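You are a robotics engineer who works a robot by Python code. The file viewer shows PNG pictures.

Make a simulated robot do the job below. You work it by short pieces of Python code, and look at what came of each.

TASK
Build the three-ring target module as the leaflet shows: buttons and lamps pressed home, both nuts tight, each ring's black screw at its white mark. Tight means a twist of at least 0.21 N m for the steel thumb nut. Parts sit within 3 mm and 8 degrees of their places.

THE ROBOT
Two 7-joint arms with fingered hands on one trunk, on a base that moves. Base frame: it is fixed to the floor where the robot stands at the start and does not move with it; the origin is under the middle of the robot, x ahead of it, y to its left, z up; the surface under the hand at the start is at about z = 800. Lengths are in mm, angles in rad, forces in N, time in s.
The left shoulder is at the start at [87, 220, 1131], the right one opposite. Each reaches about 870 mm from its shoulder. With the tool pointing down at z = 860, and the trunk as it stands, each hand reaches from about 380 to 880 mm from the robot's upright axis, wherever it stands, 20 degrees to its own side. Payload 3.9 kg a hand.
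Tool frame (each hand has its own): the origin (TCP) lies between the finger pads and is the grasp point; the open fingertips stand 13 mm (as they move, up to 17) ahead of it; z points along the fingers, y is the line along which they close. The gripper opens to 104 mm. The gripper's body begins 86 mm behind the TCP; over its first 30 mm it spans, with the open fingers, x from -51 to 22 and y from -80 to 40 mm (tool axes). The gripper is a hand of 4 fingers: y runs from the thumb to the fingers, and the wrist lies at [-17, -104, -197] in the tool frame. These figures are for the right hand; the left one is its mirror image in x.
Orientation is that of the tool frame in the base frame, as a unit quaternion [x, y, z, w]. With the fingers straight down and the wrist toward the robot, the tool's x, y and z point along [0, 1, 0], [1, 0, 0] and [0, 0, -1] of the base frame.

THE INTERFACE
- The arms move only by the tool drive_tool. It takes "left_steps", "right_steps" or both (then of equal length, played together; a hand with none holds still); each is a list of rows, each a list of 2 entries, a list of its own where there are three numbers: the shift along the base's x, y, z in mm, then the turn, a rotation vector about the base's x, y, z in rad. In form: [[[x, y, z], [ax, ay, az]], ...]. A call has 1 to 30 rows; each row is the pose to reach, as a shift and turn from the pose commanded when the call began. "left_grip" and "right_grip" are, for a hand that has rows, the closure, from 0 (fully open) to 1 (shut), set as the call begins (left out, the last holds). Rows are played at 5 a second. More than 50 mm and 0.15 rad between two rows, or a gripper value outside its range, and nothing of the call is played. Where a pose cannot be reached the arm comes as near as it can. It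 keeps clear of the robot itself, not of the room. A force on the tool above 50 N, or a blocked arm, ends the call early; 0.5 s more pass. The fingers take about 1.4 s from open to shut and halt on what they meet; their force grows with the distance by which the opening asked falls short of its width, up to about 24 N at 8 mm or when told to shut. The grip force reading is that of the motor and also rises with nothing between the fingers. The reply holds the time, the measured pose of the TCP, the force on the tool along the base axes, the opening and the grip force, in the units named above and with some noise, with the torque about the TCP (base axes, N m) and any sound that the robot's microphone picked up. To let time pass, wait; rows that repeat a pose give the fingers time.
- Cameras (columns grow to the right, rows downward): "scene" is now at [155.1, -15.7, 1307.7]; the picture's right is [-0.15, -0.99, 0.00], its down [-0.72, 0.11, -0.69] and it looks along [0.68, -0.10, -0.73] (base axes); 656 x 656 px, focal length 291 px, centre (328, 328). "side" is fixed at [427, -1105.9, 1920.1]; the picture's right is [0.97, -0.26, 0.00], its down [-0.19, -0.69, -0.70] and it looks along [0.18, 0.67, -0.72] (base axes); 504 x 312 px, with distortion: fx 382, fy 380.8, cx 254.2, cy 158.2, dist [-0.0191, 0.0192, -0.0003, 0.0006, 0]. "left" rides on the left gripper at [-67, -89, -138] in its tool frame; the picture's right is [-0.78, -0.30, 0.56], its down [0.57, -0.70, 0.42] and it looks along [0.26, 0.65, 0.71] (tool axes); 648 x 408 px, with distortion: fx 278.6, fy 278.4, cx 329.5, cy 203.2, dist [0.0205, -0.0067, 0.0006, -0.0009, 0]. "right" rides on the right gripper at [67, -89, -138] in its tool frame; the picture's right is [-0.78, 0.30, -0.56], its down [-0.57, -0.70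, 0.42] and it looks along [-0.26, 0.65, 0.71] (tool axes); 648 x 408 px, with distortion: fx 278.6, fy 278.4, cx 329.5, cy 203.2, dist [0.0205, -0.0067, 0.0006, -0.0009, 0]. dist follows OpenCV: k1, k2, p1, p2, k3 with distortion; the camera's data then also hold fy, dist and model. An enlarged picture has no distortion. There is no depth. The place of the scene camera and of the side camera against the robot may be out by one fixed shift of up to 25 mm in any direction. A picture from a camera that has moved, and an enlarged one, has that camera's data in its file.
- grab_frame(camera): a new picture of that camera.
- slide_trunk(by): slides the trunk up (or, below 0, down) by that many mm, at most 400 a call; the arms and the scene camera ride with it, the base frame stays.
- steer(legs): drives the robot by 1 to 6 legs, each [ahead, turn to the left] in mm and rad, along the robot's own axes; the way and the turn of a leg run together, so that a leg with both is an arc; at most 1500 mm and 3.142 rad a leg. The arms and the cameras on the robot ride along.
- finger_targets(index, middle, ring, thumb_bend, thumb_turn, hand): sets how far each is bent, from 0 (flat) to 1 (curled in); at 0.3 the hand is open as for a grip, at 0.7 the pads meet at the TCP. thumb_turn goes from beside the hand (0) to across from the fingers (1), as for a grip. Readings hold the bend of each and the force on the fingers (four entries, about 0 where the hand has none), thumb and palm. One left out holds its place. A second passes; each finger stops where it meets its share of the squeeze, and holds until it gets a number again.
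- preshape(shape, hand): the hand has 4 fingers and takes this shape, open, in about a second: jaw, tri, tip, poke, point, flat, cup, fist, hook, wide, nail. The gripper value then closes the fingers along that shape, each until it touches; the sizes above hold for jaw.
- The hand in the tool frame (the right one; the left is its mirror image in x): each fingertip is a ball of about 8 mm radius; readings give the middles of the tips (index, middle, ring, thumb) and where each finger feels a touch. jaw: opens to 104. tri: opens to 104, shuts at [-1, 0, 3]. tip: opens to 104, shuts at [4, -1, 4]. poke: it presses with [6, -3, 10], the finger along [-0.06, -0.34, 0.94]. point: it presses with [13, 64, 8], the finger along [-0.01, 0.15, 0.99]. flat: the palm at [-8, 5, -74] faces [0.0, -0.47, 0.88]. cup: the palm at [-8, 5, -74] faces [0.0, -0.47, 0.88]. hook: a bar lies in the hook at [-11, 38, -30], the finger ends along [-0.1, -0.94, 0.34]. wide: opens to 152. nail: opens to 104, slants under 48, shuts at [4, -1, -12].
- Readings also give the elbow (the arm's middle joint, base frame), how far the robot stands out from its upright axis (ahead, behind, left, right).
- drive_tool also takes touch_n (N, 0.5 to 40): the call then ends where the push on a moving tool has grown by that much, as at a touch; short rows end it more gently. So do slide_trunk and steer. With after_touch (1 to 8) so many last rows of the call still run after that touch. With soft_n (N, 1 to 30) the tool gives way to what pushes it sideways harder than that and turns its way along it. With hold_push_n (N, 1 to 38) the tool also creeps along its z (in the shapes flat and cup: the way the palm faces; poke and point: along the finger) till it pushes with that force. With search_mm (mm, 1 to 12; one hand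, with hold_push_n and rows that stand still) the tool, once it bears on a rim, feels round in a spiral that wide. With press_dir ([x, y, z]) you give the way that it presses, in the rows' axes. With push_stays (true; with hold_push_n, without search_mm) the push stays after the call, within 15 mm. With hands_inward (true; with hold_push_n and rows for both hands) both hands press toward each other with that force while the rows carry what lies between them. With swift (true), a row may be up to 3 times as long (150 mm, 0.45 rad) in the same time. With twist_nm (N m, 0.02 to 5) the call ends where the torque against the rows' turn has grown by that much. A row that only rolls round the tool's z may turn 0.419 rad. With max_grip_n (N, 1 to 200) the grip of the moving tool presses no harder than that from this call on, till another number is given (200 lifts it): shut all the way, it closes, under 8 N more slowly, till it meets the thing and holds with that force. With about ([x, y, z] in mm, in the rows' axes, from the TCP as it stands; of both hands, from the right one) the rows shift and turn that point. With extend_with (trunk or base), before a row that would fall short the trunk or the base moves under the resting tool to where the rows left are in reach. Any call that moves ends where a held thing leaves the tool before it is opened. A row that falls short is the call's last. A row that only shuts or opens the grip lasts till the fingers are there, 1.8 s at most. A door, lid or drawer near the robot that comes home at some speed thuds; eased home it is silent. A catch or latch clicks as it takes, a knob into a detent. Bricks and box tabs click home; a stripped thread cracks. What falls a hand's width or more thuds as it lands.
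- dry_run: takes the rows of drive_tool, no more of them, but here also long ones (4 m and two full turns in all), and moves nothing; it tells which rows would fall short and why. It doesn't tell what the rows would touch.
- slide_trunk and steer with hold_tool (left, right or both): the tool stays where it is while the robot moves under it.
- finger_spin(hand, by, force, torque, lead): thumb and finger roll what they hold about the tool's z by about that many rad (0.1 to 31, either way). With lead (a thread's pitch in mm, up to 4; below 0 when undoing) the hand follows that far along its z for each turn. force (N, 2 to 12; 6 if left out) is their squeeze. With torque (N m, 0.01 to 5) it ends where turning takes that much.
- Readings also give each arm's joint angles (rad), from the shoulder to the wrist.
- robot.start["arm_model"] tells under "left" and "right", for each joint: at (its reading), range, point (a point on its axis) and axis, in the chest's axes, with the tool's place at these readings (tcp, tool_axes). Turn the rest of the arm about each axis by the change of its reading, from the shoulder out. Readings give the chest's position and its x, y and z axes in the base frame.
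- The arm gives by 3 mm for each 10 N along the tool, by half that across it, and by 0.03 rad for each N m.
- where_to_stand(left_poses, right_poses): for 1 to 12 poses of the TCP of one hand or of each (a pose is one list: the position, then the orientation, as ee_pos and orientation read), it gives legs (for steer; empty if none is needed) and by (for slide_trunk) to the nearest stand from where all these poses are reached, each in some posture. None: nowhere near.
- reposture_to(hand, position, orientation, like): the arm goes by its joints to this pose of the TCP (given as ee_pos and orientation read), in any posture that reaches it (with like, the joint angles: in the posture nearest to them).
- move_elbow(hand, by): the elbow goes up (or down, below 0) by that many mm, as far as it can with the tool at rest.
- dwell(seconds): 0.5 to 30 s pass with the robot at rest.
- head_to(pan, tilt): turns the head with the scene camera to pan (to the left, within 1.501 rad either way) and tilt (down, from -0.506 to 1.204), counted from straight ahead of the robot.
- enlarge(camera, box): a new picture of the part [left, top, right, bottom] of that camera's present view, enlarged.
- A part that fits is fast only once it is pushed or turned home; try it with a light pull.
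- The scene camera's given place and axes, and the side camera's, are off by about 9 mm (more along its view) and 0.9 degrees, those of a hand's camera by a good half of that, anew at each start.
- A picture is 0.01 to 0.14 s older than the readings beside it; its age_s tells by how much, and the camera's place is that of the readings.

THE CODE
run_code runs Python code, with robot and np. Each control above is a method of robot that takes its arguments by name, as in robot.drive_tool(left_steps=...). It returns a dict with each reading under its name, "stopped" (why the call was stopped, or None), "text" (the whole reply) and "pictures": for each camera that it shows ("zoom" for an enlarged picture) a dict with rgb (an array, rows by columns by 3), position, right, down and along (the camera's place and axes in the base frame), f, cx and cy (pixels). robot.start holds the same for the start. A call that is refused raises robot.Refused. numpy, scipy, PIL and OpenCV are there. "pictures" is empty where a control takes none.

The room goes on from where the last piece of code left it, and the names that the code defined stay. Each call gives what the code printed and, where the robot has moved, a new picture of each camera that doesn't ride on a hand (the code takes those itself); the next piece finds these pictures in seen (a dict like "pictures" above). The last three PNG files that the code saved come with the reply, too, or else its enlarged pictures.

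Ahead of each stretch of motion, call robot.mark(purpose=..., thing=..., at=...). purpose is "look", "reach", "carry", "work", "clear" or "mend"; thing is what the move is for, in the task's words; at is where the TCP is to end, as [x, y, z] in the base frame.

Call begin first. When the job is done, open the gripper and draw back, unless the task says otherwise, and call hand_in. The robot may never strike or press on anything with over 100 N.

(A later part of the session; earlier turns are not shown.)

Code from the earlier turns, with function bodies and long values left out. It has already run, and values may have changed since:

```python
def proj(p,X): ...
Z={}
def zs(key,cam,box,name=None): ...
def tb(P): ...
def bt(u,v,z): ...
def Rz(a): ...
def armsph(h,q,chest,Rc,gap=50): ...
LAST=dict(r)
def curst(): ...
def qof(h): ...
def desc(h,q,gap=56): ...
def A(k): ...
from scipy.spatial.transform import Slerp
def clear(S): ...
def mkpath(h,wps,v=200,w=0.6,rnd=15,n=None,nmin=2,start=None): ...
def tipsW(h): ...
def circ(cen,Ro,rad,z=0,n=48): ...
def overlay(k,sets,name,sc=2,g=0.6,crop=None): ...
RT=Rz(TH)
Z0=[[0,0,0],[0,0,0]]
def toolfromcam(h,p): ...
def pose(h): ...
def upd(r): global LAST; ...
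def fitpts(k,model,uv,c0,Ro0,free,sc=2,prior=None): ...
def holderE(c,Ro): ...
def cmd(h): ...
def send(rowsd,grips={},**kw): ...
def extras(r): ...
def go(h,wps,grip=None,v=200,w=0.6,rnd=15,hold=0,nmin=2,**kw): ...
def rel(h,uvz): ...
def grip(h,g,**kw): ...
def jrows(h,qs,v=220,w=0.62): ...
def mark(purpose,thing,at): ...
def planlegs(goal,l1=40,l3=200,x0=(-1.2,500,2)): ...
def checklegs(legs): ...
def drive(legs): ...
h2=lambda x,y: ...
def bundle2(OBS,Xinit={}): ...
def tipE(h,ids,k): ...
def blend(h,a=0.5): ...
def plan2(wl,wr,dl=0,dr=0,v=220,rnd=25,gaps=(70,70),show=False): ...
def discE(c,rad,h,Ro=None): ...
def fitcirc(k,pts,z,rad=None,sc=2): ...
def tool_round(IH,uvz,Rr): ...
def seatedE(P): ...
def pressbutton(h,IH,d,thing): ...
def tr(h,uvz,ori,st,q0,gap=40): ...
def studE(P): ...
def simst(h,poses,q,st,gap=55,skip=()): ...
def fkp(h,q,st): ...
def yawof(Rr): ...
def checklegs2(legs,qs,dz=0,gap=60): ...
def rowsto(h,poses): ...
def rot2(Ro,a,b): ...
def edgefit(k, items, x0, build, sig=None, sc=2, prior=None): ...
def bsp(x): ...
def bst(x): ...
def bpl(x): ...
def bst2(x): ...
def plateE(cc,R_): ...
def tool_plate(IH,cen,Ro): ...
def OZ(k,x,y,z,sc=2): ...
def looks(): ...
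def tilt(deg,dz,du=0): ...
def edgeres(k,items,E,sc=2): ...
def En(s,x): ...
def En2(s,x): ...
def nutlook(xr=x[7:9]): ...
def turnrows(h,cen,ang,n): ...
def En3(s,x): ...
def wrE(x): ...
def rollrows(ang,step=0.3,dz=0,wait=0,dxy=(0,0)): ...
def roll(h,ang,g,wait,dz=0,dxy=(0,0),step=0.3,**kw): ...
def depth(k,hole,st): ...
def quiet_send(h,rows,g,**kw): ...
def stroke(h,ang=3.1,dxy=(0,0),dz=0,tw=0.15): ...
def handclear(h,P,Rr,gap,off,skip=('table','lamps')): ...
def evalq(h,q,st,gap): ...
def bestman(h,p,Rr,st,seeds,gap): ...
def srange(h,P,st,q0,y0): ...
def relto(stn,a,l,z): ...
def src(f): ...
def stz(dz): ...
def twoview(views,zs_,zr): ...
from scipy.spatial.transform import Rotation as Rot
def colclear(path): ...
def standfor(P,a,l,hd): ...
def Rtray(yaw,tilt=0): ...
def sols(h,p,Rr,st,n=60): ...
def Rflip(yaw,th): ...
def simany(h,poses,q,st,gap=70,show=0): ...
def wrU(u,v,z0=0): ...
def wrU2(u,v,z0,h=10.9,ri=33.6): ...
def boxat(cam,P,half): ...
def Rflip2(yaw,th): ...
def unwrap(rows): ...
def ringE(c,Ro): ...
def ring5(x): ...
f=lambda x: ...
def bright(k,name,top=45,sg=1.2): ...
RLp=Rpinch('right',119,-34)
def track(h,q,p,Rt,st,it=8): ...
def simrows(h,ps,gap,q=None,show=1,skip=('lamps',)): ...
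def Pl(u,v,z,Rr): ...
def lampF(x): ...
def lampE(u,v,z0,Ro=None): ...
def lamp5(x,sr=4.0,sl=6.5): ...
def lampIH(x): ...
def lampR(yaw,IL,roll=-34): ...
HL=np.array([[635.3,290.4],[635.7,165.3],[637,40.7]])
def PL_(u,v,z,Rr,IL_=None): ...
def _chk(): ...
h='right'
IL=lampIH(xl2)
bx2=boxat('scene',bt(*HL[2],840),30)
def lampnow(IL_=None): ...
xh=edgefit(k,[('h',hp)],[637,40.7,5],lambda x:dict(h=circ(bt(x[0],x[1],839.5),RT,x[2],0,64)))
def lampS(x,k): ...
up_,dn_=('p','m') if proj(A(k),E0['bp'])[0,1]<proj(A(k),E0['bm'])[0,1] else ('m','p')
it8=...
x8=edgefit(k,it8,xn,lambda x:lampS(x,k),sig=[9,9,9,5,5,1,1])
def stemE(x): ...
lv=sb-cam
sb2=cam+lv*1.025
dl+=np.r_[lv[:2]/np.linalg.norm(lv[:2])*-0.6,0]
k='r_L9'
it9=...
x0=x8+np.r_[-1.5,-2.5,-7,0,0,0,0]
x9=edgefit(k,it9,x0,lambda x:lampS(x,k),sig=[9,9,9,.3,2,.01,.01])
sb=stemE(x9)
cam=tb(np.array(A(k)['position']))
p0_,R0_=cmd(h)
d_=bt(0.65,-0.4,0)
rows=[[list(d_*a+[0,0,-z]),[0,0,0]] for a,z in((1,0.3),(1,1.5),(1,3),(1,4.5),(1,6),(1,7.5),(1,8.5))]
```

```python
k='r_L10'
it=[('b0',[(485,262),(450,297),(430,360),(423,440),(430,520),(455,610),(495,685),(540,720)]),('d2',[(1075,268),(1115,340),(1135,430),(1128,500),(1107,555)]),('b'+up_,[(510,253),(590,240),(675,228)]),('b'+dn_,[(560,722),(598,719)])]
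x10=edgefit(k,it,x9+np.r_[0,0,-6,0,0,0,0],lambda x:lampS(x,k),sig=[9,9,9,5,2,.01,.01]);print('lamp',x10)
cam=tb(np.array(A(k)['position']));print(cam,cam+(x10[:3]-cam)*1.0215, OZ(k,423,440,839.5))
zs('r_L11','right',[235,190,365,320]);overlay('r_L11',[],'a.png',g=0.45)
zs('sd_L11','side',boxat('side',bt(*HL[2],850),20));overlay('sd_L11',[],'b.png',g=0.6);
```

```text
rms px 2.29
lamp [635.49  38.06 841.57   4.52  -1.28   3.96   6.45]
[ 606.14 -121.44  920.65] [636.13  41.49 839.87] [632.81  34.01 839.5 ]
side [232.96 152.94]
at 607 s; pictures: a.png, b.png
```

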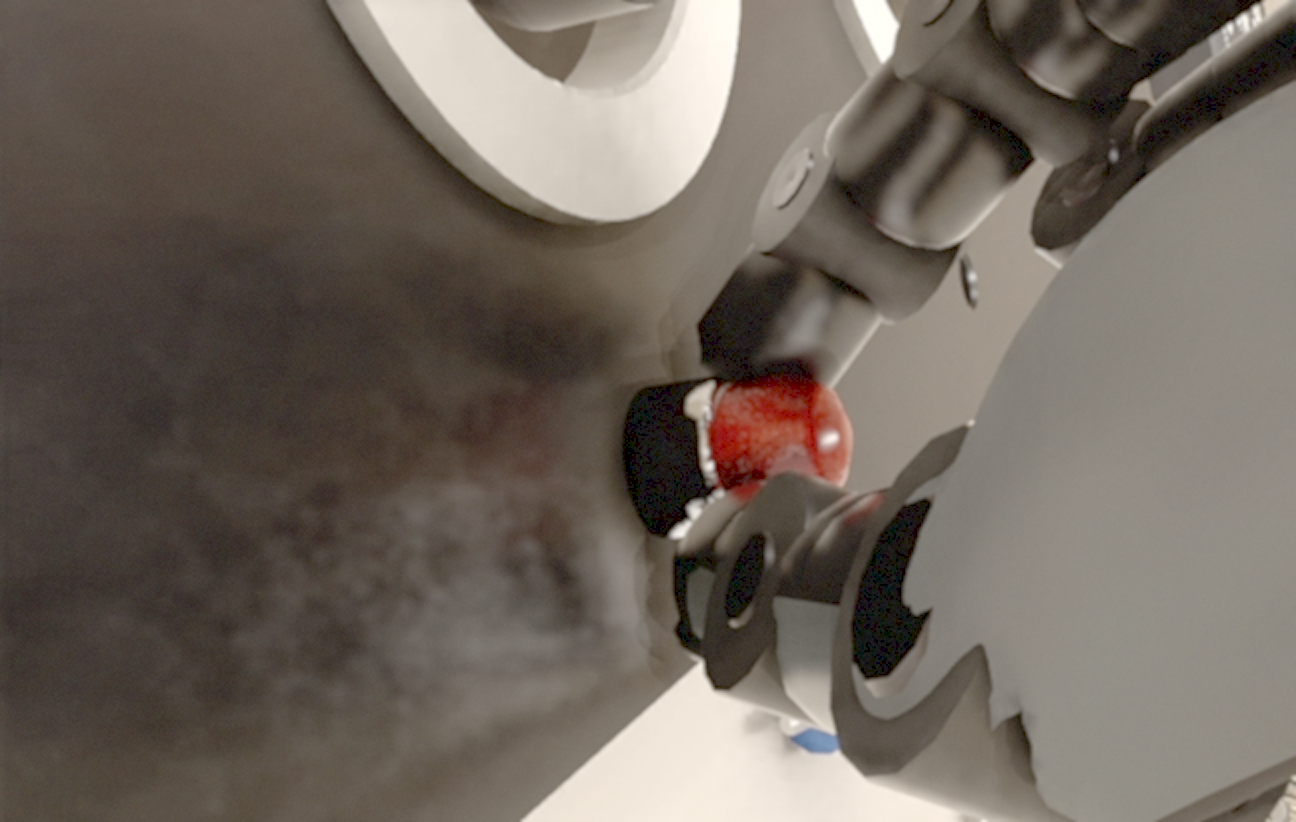

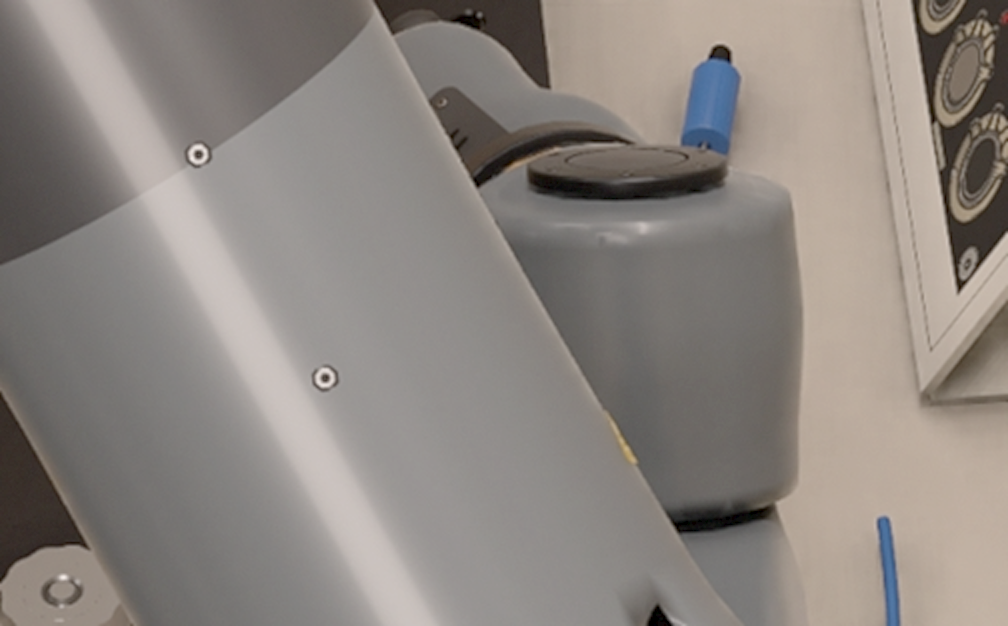

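```python
def lampM(x,k,D=None):
    D=LD if D is None else D
    Ro_=Rot.from_rotvec(bt(*np.radians([x[3],x[4],0]))).as_matrix()@RT;c_=bt(*x[:3]);ax=Ro_[:,2]
    E=dict(b0=circ(c_,Ro_,D[0],0,64),b1=circ(c_,Ro_,D[0],8.0,64),d2=circ(c_,Ro_,D[1],D[2],64),s=circ(c_,Ro_,4.05,-6.55,64))
    n=np.cross(ax,c_-np.array(A(k)['position']));n/=np.linalg.norm(n)
    for s,nm in((1,'p'),(-1,'m')):
        E['b'+nm]=np.array([c_+s*D[0]*n-2*ax,c_+s*D[0]*n+11*ax]);E['s'+nm]=np.array([c_+s*4.05*n-8*ax,c_+s*4.05*n+3*ax])
    return E
y=edgefit('r_L10',it,[636,41.5,7.7,5.1,18.3,-1],lambda y:lampM([y[0],y[1],839.7,0,y[5]],'r_L10',y[2:5]));print(y);LD=y[2:5]
print(edgefit('r_L8',it8,np.r_[x8[:3],0,0],lambda x:lampM(x,'r_L8'),sig=[9,9,9,5,5]),up_,dn_)
Rnow=pose(h)[1]
for nm,Rg in (('plain',RLp),('comp',lampR(119,IL)),('comp116',lampR(116,IL))):
  for lv_ in (154,199):
    wps=[(pose(h)[0]+[0,0,22],Rnow),(Pl(665,5,905,Rnow),Rnow),(Pl(735,-70,925,Rg),Rg),(Pl(900,-75,935,Rg),Rg),(Pl(1003,-10,895,Rg),Rg),(Pl(1013,90,866,Rg),Rg),(Pl(1013.7,lv_,858,Rg),Rg),(Pl(1013.7,lv_,828,Rg),Rg)]
    rows,ps=mkpath(h,wps,220,0.8,25,start=cmd(h))
    q,m=simrows(h,ps[4:],27,show=0);print(nm,lv_,m,q,desc(h,q)[22:])
```

```text
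rms px 1.68
[635.96  40.63   7.56   4.66  19.25  -0.32]
rms px 2.18
[637.92  41.97 852.72   4.64  -1.23] p m
plain 154 (np.float64(30.61690271465045), 'wall') [ 0.35  0.88 -0.67  0.9  -0.78  0.43  0.89] ] arm wall 15 41 hand lamps 10 -1 own 203 elb [ 754. -221. 1135.]
plain 199 (np.float64(30.61690271465102), 'wall') [ 0.48  0.79 -0.73  0.76 -0.79  0.43  0.9 ] ] arm wall 15 41 hand lamps 10 -1 own 190 elb [ 755. -177. 1133.]
comp 154 (np.float64(-0.4180973745754848), 'leaf') [-1.11  2.05  0.5   1.81 -2.04 -0.    3.  ] rm leaf 15 73 hand leaf 12 -2 own 249 elb [ 766. -310. 1410.]
comp 199 (np.float64(-13.980354948555716), 'leaf') [-1.04  1.96  0.32  1.78 -2.08 -0.41  2.98] ] arm wall 12 85 hand leaf 12 -11 own 256 elb [ 758. -334. 1399.]
comp116 154 (np.float64(17.923164282195557), 'wall') [ 1.28  0.94 -2.56  1.02 -1.35 -0.67  2.84] ] arm wall 12 25 hand lamps 10 -3 own 219 elb [ 807. -101. 1283.]
comp116 199 (np.float64(9.030991654312388), 'leaf') [ 1.28  0.85 -2.55  0.94 -1.29 -0.61  2.85] ] arm leaf 9 10 hand lamps 10 -2 own 212 elb [ 798.  -78. 1273.]
at 607 s; pictures: none, as the robot has not moved
```

```python
def simrows2(h,ps,gap,i0=0,skip=('lamps',),q=None):
    q=qof(h) if q is None else q;out=[];ez=[]
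    for i,(p_,R_) in enumerate(ps):
        q,e=track(h,q,p_,R_,curst(),6);S,J,_,_=armsph(h,q,*curst(),gap);D=clear(S);D['table'][16:]=1e3
        for k in skip: D.pop(k,None)
        k=min(D,key=lambda k:D[k].min())
        if i>=i0: out.append((round(float(D[k].min())),k,int(D[k].argmin()),i))
    return q,min(out),tb(J[3]).round()
Rc_=lampR(119,IL);Rh_=Slerp([0,1],Rot.from_matrix([RLp,Rc_]))(0.6).as_matrix()
Ru_=Rot.from_rotvec(bt(np.radians(5.5),0,0)).as_matrix()@RLp
for nm,Rg in (('plain',RLp),('comp',Rc_),('half',Rh_),('u',Ru_)):
  for lv_ in (154,199):
    wps=[(pose(h)[0]+[0,0,22],Rnow),(Pl(665,5,905,Rnow),Rnow),(Pl(735,-70,925,Rg),Rg),(Pl(900,-75,935,Rg),Rg),(Pl(1003,-10,895,Rg),Rg),(Pl(1013,90,866,Rg),Rg),(Pl(1013.7,lv_,858,Rg),Rg),(Pl(1013.7,lv_,828,Rg),Rg)]
    rows,ps=mkpath(h,wps,220,0.8,25,start=cmd(h))
    q,m,el=simrows2(h,ps,27,3);print(nm,lv_,m,q,el,desc(h,q)[20:])
```

```text
plain 154 (31, 'wall', 33, 15) [ 0.35  0.88 -0.67  0.9  -0.78  0.43  0.89] [ 754. -221. 1135.] 3.] arm wall 15 41 hand lamps 10 -1 own 203 elb [ 754. -221. 1135.]
plain 199 (31, 'wall', 33, 15) [ 0.48  0.79 -0.73  0.76 -0.79  0.43  0.9 ] [ 755. -177. 1133.] 3.] arm wall 15 41 hand lamps 10 -1 own 190 elb [ 755. -177. 1133.]
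comp 154 (27, 'wall', 33, 17) [ 0.32  0.81 -0.56  0.84 -0.7   0.53  0.77] [ 743. -217. 1121.] 4.] arm wall 15 34 hand lamps 10 -5 own 194 elb [ 743. -217. 1121.]
comp 199 (27, 'wall', 33, 18) [ 0.45  0.73 -0.62  0.7  -0.71  0.52  0.78] [ 745. -174. 1121.] 4.] arm wall 15 34 hand lamps 10 -5 own 181 elb [ 745. -174. 1121.]
half 154 (29, 'wall', 33, 15) [ 0.33  0.83 -0.6   0.86 -0.73  0.49  0.81] [ 747. -219. 1126.] 4.] arm wall 15 37 hand lamps 10 -3 own 198 elb [ 747. -219. 1126.]
half 199 (29, 'wall', 33, 15) [ 0.46  0.75 -0.66  0.73 -0.74  0.48  0.82] [ 749. -176. 1125.] 4.] arm wall 15 37 hand lamps 10 -3 own 185 elb [ 749. -176. 1125.]
u 154 (31, 'wall', 33, 15) [ 0.29  0.8  -0.52  0.87 -0.72  0.48  0.72] [ 738. -222. 1116.] 4.] arm wall 15 41 hand lamps 10 -5 own 192 elb [ 738. -222. 1116.]
u 199 (31, 'wall', 33, 15) [ 0.42  0.72 -0.58  0.75 -0.73  0.47  0.73] [ 740. -180. 1116.] 4.] arm wall 15 41 hand lamps 10 -5 own 180 elb [ 740. -180. 1116.]
at 607 s; pictures: none, as the robot has not moved
```

```python
mark('clear','lamp',pose(h)[0])
r=send({h:[Z0,Z0]},{h:0.72})
zs('r_L12','right',[275,238,340,280])
Rg=Ru_;Rnow=cmd(h)[1]
wps=[(cmd(h)[0]+[0,0,24],Rnow),(Pl(665,5,905,Rnow),Rnow),(Pl(735,-70,925,Rg),Rg),(Pl(900,-75,935,Rg),Rg),(Pl(1003,-10,897,Rg),Rg),(Pl(1013,90,868,Rg),Rg),(Pl(1013.7,154,858,Rg),Rg)]
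rows,ps=mkpath(h,wps,220,0.8,15,start=cmd(h))
print([tb(p_).round() for p_,_ in ps[:4]])
q,m,el=simrows2(h,ps,27,3);print(m,el)
if m[0]>20:
    mark('reach','lamp',wps[-1][0]);r=send({h:rows})
    zs('r_M1','right',[235,190,365,320])
    overlay('r_M1',[list(lampE(1013.7,154,815.5).values()),list(lampE(1013.8,199,815.5).values())],'a.png',g=0.7)
    overlay('r_L12',[],'b.png',g=0.45)
    zs('sc_L12','scene',bx2);overlay('sc_L12',[],'c.png',g=0.6)
```

```text
right t 608.2 stopped None tcp [636.7   41.22 857.04] yaw 131.2 F [-2.7, -3.6, 6.0] T [-0.13, -0.1, -0.05] gap 31.2 gf 0.0 [0.1, 0.0, 0.0, 0.1, 0.0, 0.0]
  q [-0.58  1.   -0.51  2.02 -1.07  0.17  0.76] rm r1 12 77 hand top 10 15 own 142 elb [ 636. -424. 1168.]
  off cmd [-0.19 -0.72  0.21] [-0.16 -0.15 -0.02]
   right_mean force : [-0.15, -0.61, 2.58]
   stops so far : 1
[array([639.,  40., 872.]), array([651.,  25., 895.]), array([676.,  -3., 913.]), array([703., -34., 921.])]
(31, 'wall', 33, 14) [ 748. -240. 1132.]
right t 612.1 stopped None tcp [1011.86  153.65  863.78] yaw 111.3 F [-0.5, -0.1, 0.2] T [0.02, 0.02, -0.02] gap 31.2 gf 0.0 [0.0, 0.1, 0.0, 0.0, 0.1, 0.0]
  q [ 0.27  0.89 -0.55  1.   -0.74  0.46  0.83] ] arm wall 15 41 hand lamps 10 26 own 207 elb [ 748. -243. 1134.]
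  off cmd [-3.3  -1.09  0.18] [-0.03  0.27  0.44]
   stops so far : 1
at 612 s; pictures: scene, side, a.png, b.png, c.png
```

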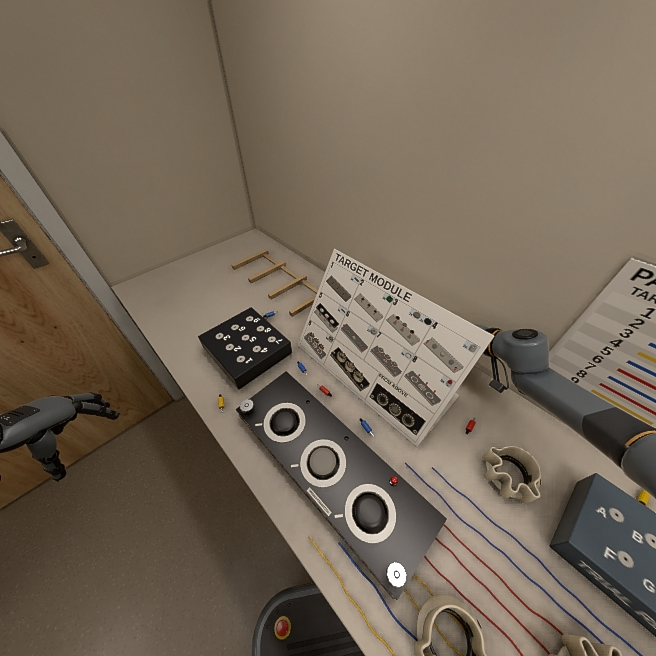

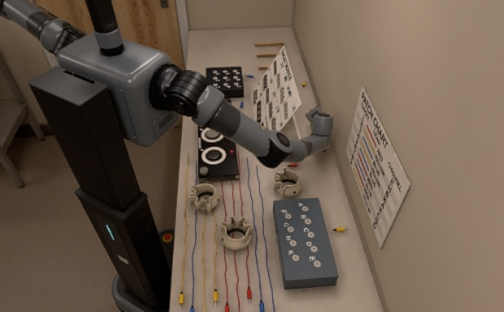

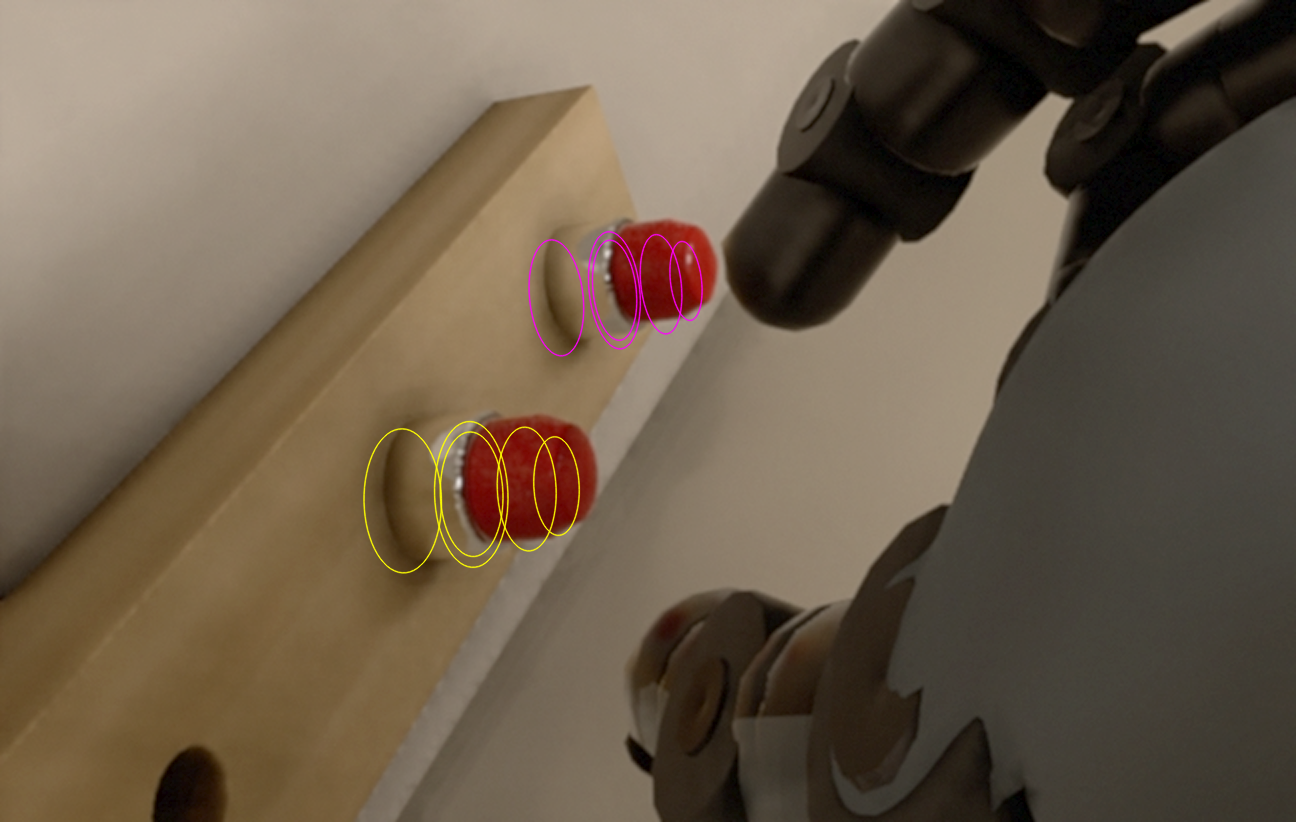

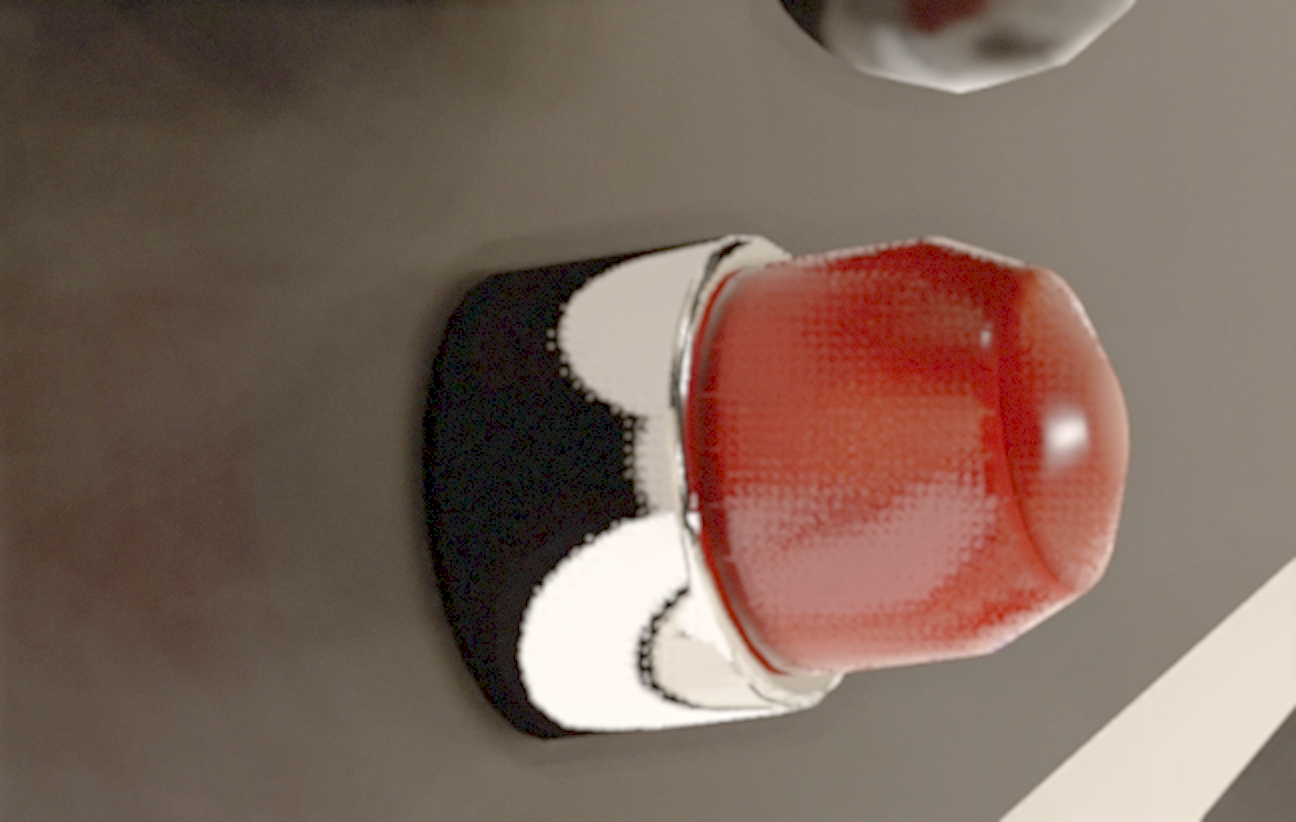

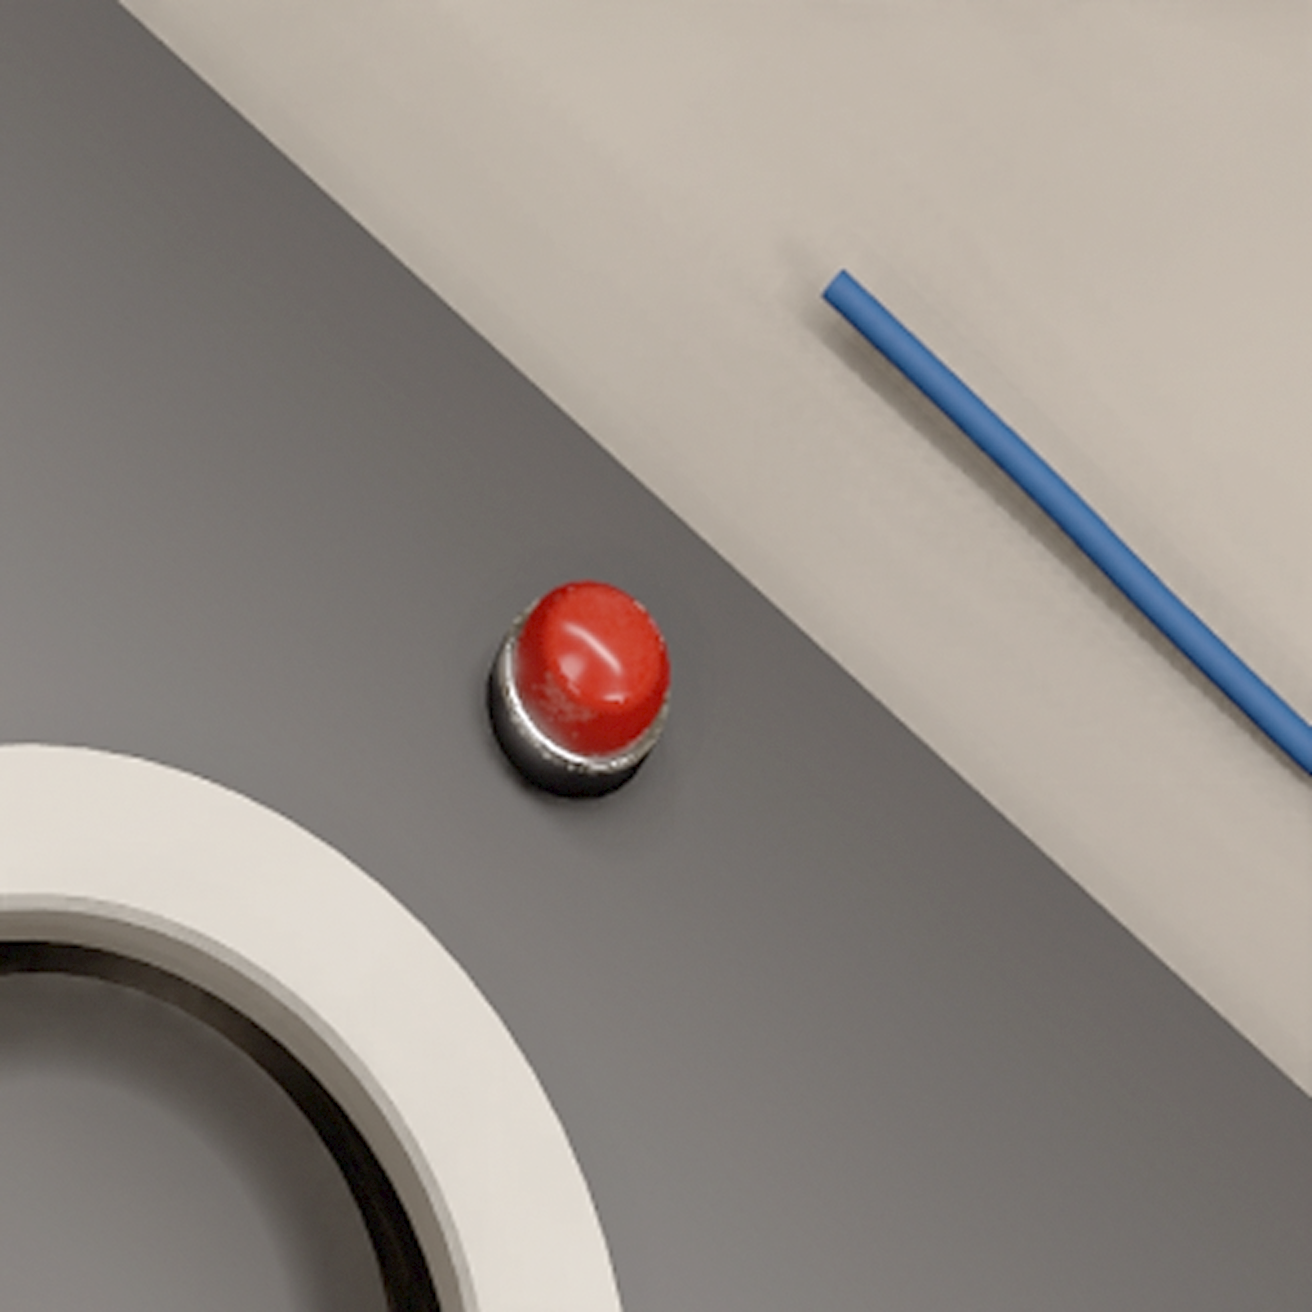

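```python
zs('r_M2','right',[262,238,327,280]);overlay('r_M2',[],'a.png',g=0.6)
k='r_M2';print({n:((proj(A(k),v_)+.5)*2).round() for n,v_ in lampS(np.r_[1013.7,154,815.5,0,0,3.96,6.45],k).items() if n in('bp','bm')})
print([tb(t) for t in tipsW(h)[[0,3]]])
```

```text
{'bp': array([[-55., 390.],
       [271., 355.]]), 'bm': array([[-38., 832.],
       [294., 806.]])}
[array([998.91, 172.96, 859.47]), array([1021.68,  133.57,  857.26])]
at 612 s; pictures: a.png
```

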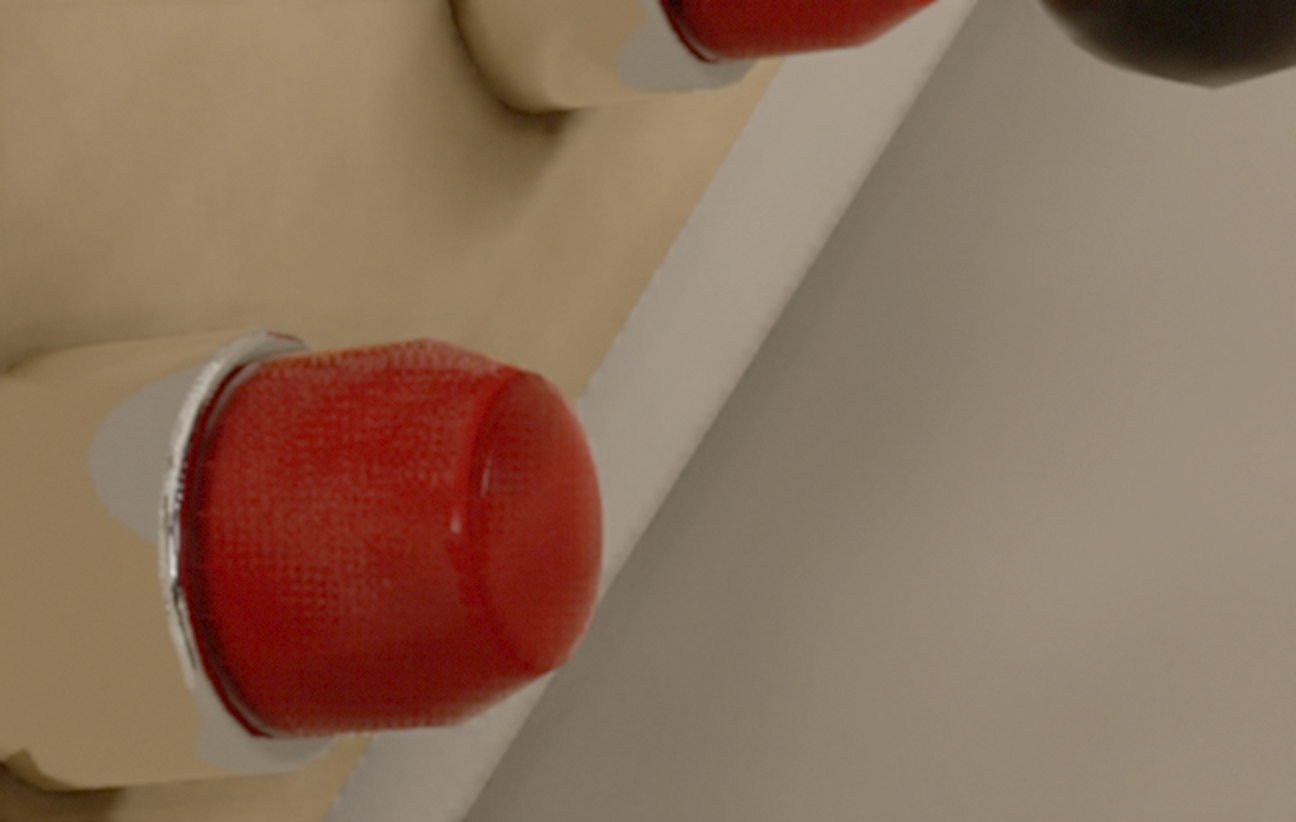

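```python
k='r_M2'
itm=[('d2',[(565,395),(595,460),(602,530),(595,610),(565,663)]),('bp',[(60,349),(160,340),(255,332)]),('bm',[(80,790),(190,781),(290,772)]),('b1',[(190,390),(165,470),(162,560),(178,650)])]
f1=edgefit(k,itm,[1014,158],lambda x:lampS([x[0],x[1],815.5,0,0,3.96,6.45],k));print(f1)
f2=edgefit(k,itm,[1014,158,815.5],lambda x:lampS([x[0],x[1],x[2],0,0,3.96,6.45],k));print(f2)
cam=tb(np.array(A(k)['position']));print(cam,cam+(f2-cam)*1.0215)
k='r_M1'
itn=[('d2',[(575,424),(593,455),(598,482),(594,510)]),('b0',[(392,445),(385,480),(388,520),(402,552)])]
f3=edgefit(k,itn,[1014,158],lambda x:lampS([x[0],x[1],815.5,0,0,3.96,6.45],k));print(f3)
itn=[('d2',[(700,228),(714,250),(717,272),(712,298)]),('b0',[(552,243),(546,275),(550,310),(567,336)])]
f4=edgefit(k,itn,[1014,203],lambda x:lampS([x[0],x[1],815.5,0,0,3.96,6.45],k));print(f4)
overlay('r_M2',[list(lampE(*f1,815.5).values())],'a.png',g=0.6);
```

```text
rms px 4.14
[1015.22  158.34]
rms px 1.43
[1013.64  155.8   817.14]
[923.4   10.67 922.44] [1015.58  158.93  814.88]
rms px 2.37
[1015.14  157.96]
rms px 1.45
[1014.74  204.48]
at 612 s; pictures: a.png
```

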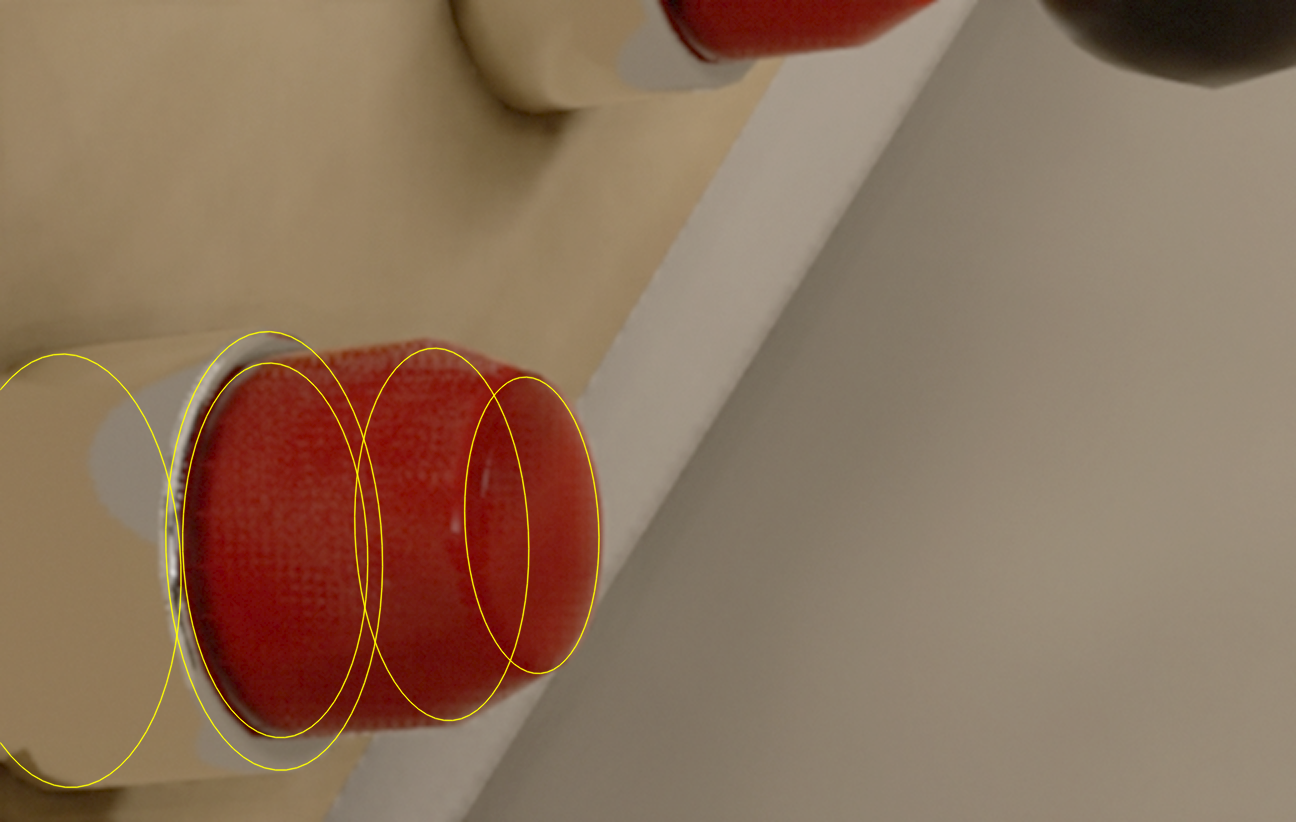

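```python
P8,R8=toolfromcam('right',Z['r_L8'])
c8=tb(np.array(A('r_L8')['position']));ILt=R8.T@(bt(*(c8+(x8[:3]-c8)*1.0215))-P8);print(ILt)
tg=bt(1015.4,158.6,815.2)-Rg@ILt;print(tb(tg))
blend(h,0.6)
mark('reach','lamp',tg)
r=go(h,[(tg+[0,0,18],Rg),(tg,Rg)],v=60,rnd=4,touch_n=2.5)
print([tb(t) for t in tipsW(h)[[0,3]]],tb(pose(h)[0]-tg))
zs('r_M3','right',[275,238,340,280])
overlay('r_M3',[list(lampE(*f1,815.5).values())],'a.png',g=0.6);
```

```text
[10.51 -3.72 13.2 ]
[1016.03  159.4   832.45]
right t 614.3 stopped stopped in row 5 (right hand): the force on the tool changed by as much as was asked; the commanded pose now lies on the row's line, as far along as the tool got tcp [1017.29  158.85  834.01] yaw 111.4 F [0.3, 0.2, 1.8] T [-0.01, 0.01, 0.02] gap 29.1 gf 0.0 [0.0, 0.1, 0.0, 0.1, 1.2, 0.0]
  q [ 0.32  0.79 -0.54  0.83 -0.71  0.5   0.71] ] arm wall 15 36 hand lamps 10 -4 own 191 elb [ 740. -215. 1118.]
   right_touch : [None, None, None, [4.0, -27.0, 12.9]]
   stops so far : 1
[array([1004.34,  178.16,  829.7 ]), array([1027.11,  138.77,  827.49])] [ 1.26 -0.56  1.56]
at 614 s; pictures: scene, side, a.png
```

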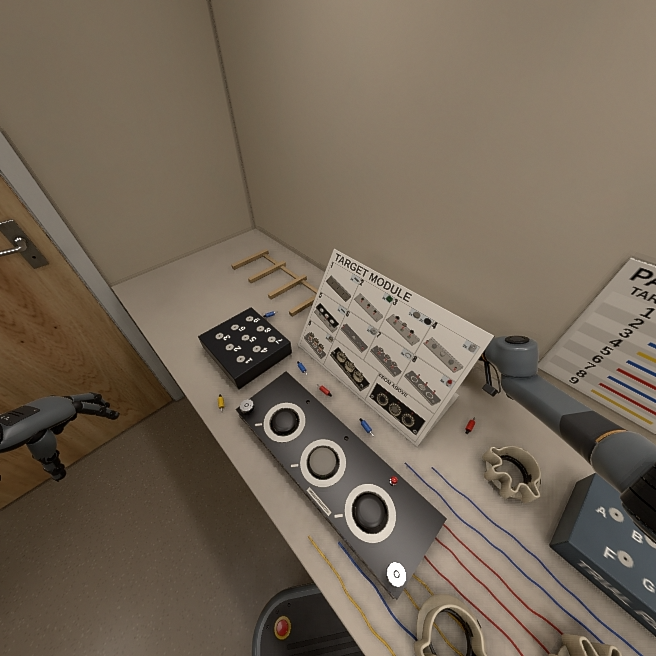

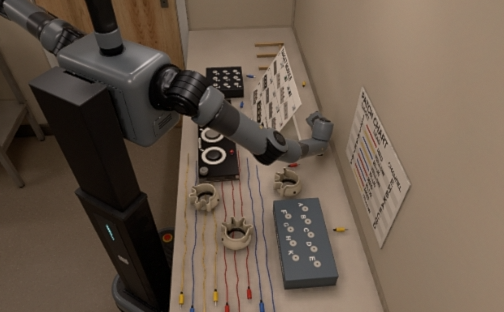

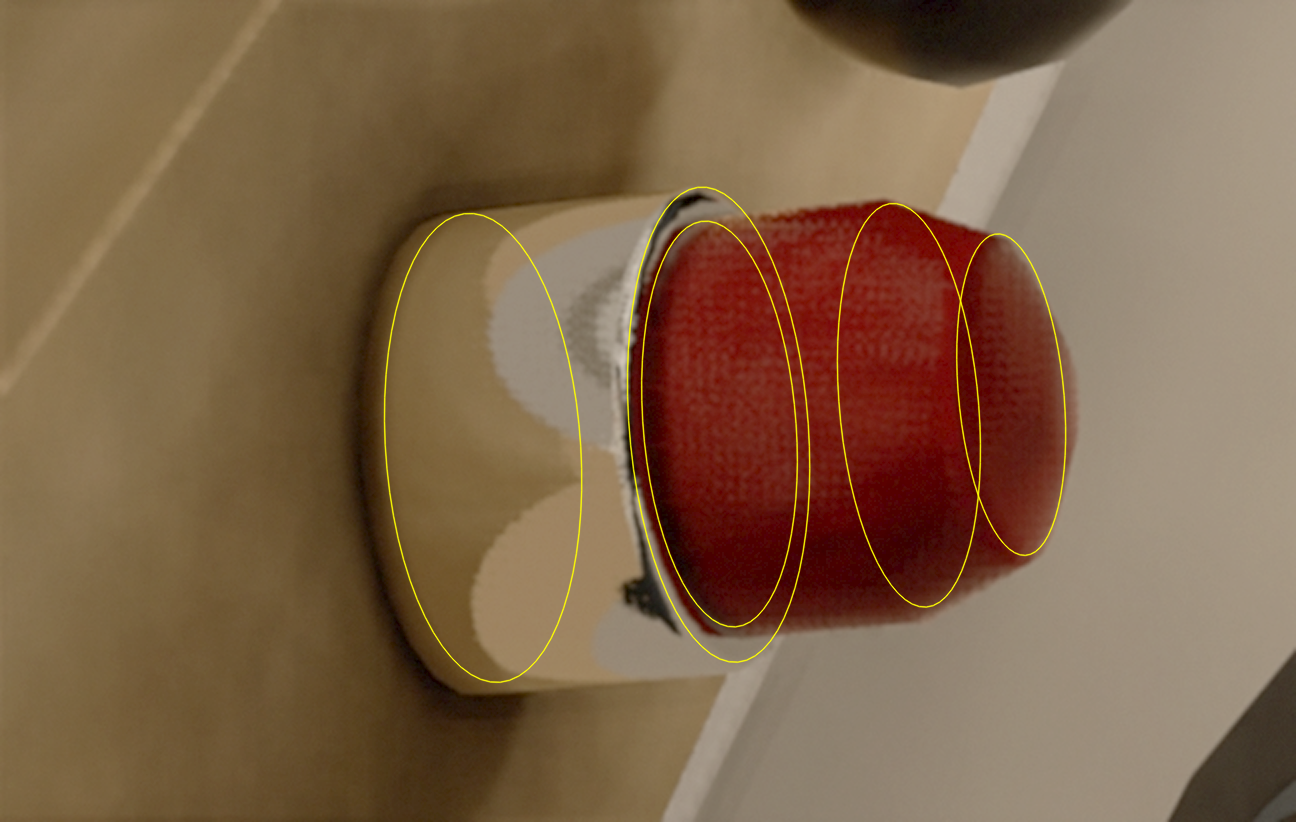

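```python
r=send({h:[[[0,0,0.3],[0,0,0]]]*2},{h:1.0},max_grip_n=8)
zs('r_M4','right',[275,238,340,280])
print([tb(t) for t in tipsW(h)[[0,3]]])
if 9<LAST['right_finger_gap']<13.5 and min(LAST['right_finger forces'][0],LAST['right_finger forces'][4])>4:
    mark('carry','lamp',cmd(h)[0]+[0,0,34])
    r=go(h,[(cmd(h)[0]+[0,0,12],None),(cmd(h)[0]+bt(0,-8,34),None)],v=50,rnd=4)
    zs('r_M5','right',[275,238,340,280]);overlay('r_M5',[],'b.png',g=0.6)
overlay('r_M4',[],'a.png',g=0.6);
```

```text
right t 616.2 stopped None tcp [1017.4   160.39  832.61] yaw 111.4 F [-0.2, -0.6, 0.6] T [-0.02, 0.0, 0.01] gap 4.0 gf 6.0 [5.5, 0.1, 0.1, 0.0, 5.3, 0.1]
  q [ 0.32  0.79 -0.54  0.83 -0.71  0.5   0.71] ] arm wall 15 37 hand lamps 10 -5 own 190 elb [ 739. -215. 1118.]
  off cmd [ 0.11  1.54 -1.7 ] [-0.01  0.04  0.01]
   right_touch : [[8.0, 7.0, 4.3], None, None, [2.6, -5.8, 3.9]]
   stops so far : 1
[array([1008.53,  171.86,  826.33]), array([1023.02,  152.74,  828.4 ])]
at 616 s; pictures: scene, side, a.png
```

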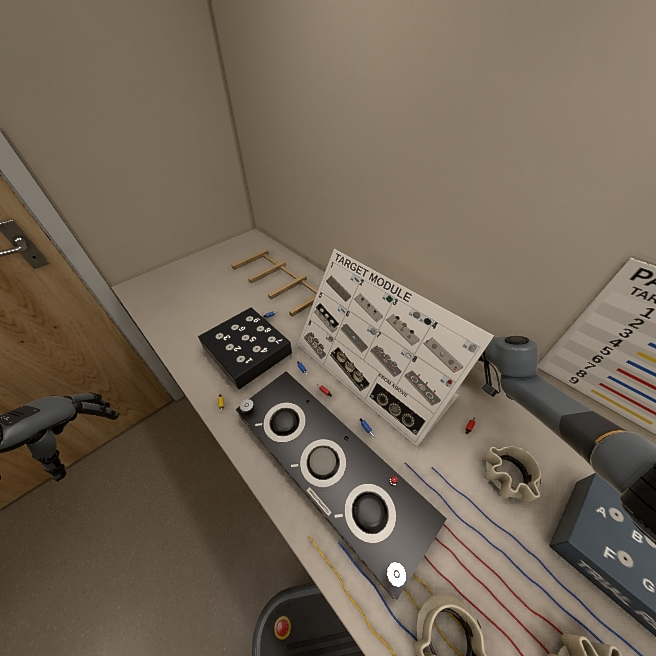

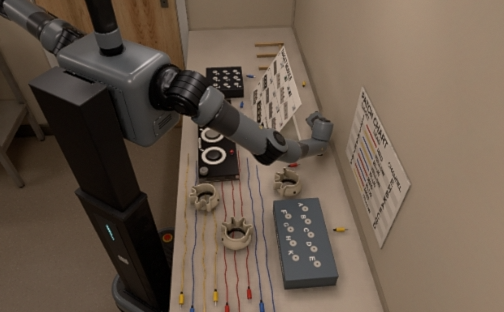

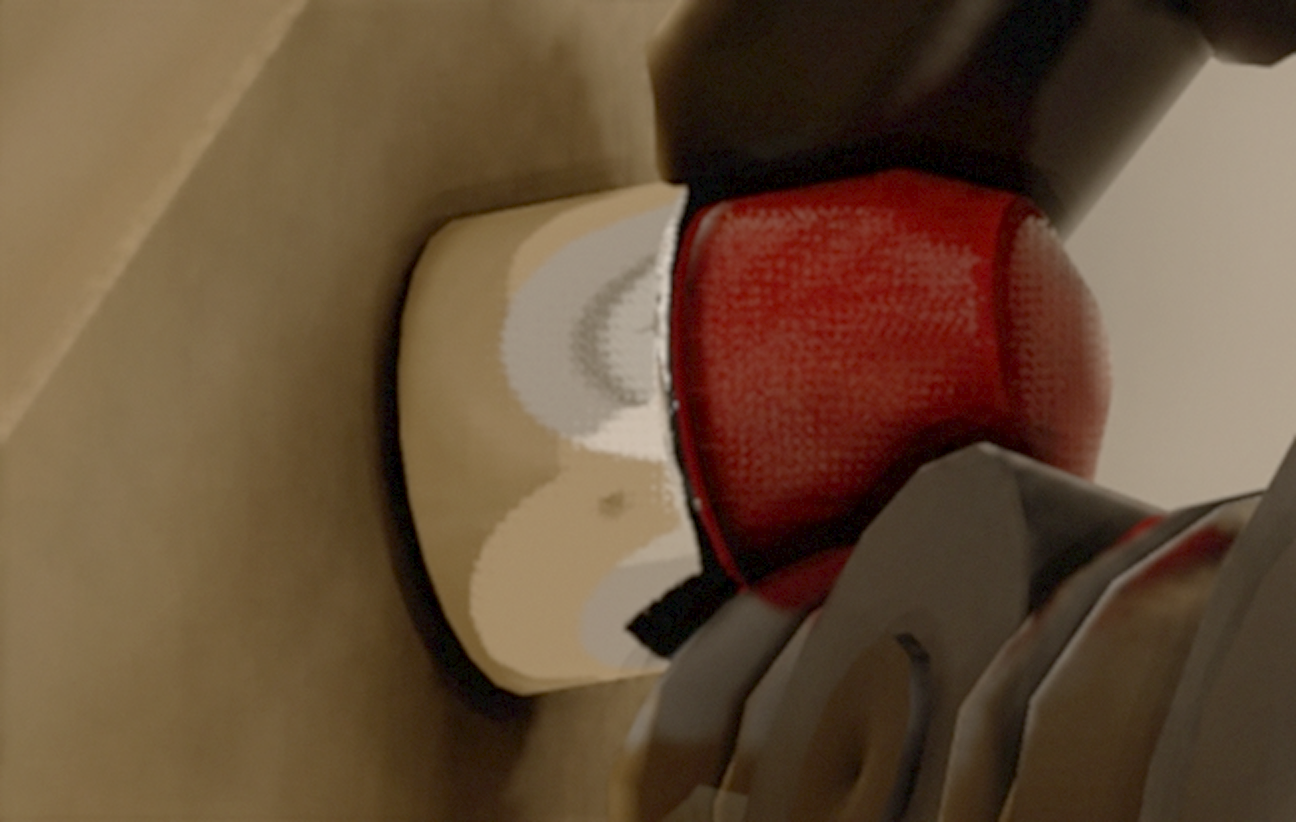

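```python
blend(h,1.0)
mark('carry','lamp',cmd(h)[0]+[0,0,34])
r=go(h,[(cmd(h)[0]+[0,0,12],None),(cmd(h)[0]+bt(0,-12,34),None)],v=50,rnd=4)
print([tb(t) for t in tipsW(h)[[0,3]]])
zs('r_M5','right',[275,238,340,280]);overlay('r_M5',[],'b.png',g=0.6);
```

```text
right t 617.8 stopped None tcp [1018.59  146.34  866.09] yaw 111.2 F [0.5, -0.2, -0.5] T [0.04, 0.02, -0.02] gap 4.3 gf 7.9 [7.8, 0.0, 0.0, 0.0, 7.6, 0.1]
  q [ 0.26  0.91 -0.54  0.99 -0.73  0.47  0.83] ] arm wall 15 36 hand wall 10 26 own 210 elb [ 749. -246. 1136.]
  off cmd [ 1.2  -2.05 -0.52] [-0.03 -0.03 -0.12]
   right_touch : [[7.5, 5.9, 3.7], None, None, [2.8, -5.8, 4.2]]
   stops so far : 1
[array([1010.62,  156.79,  861.23]), array([1024.21,  138.68,  861.89])]
at 618 s; pictures: scene, side, b.png
```

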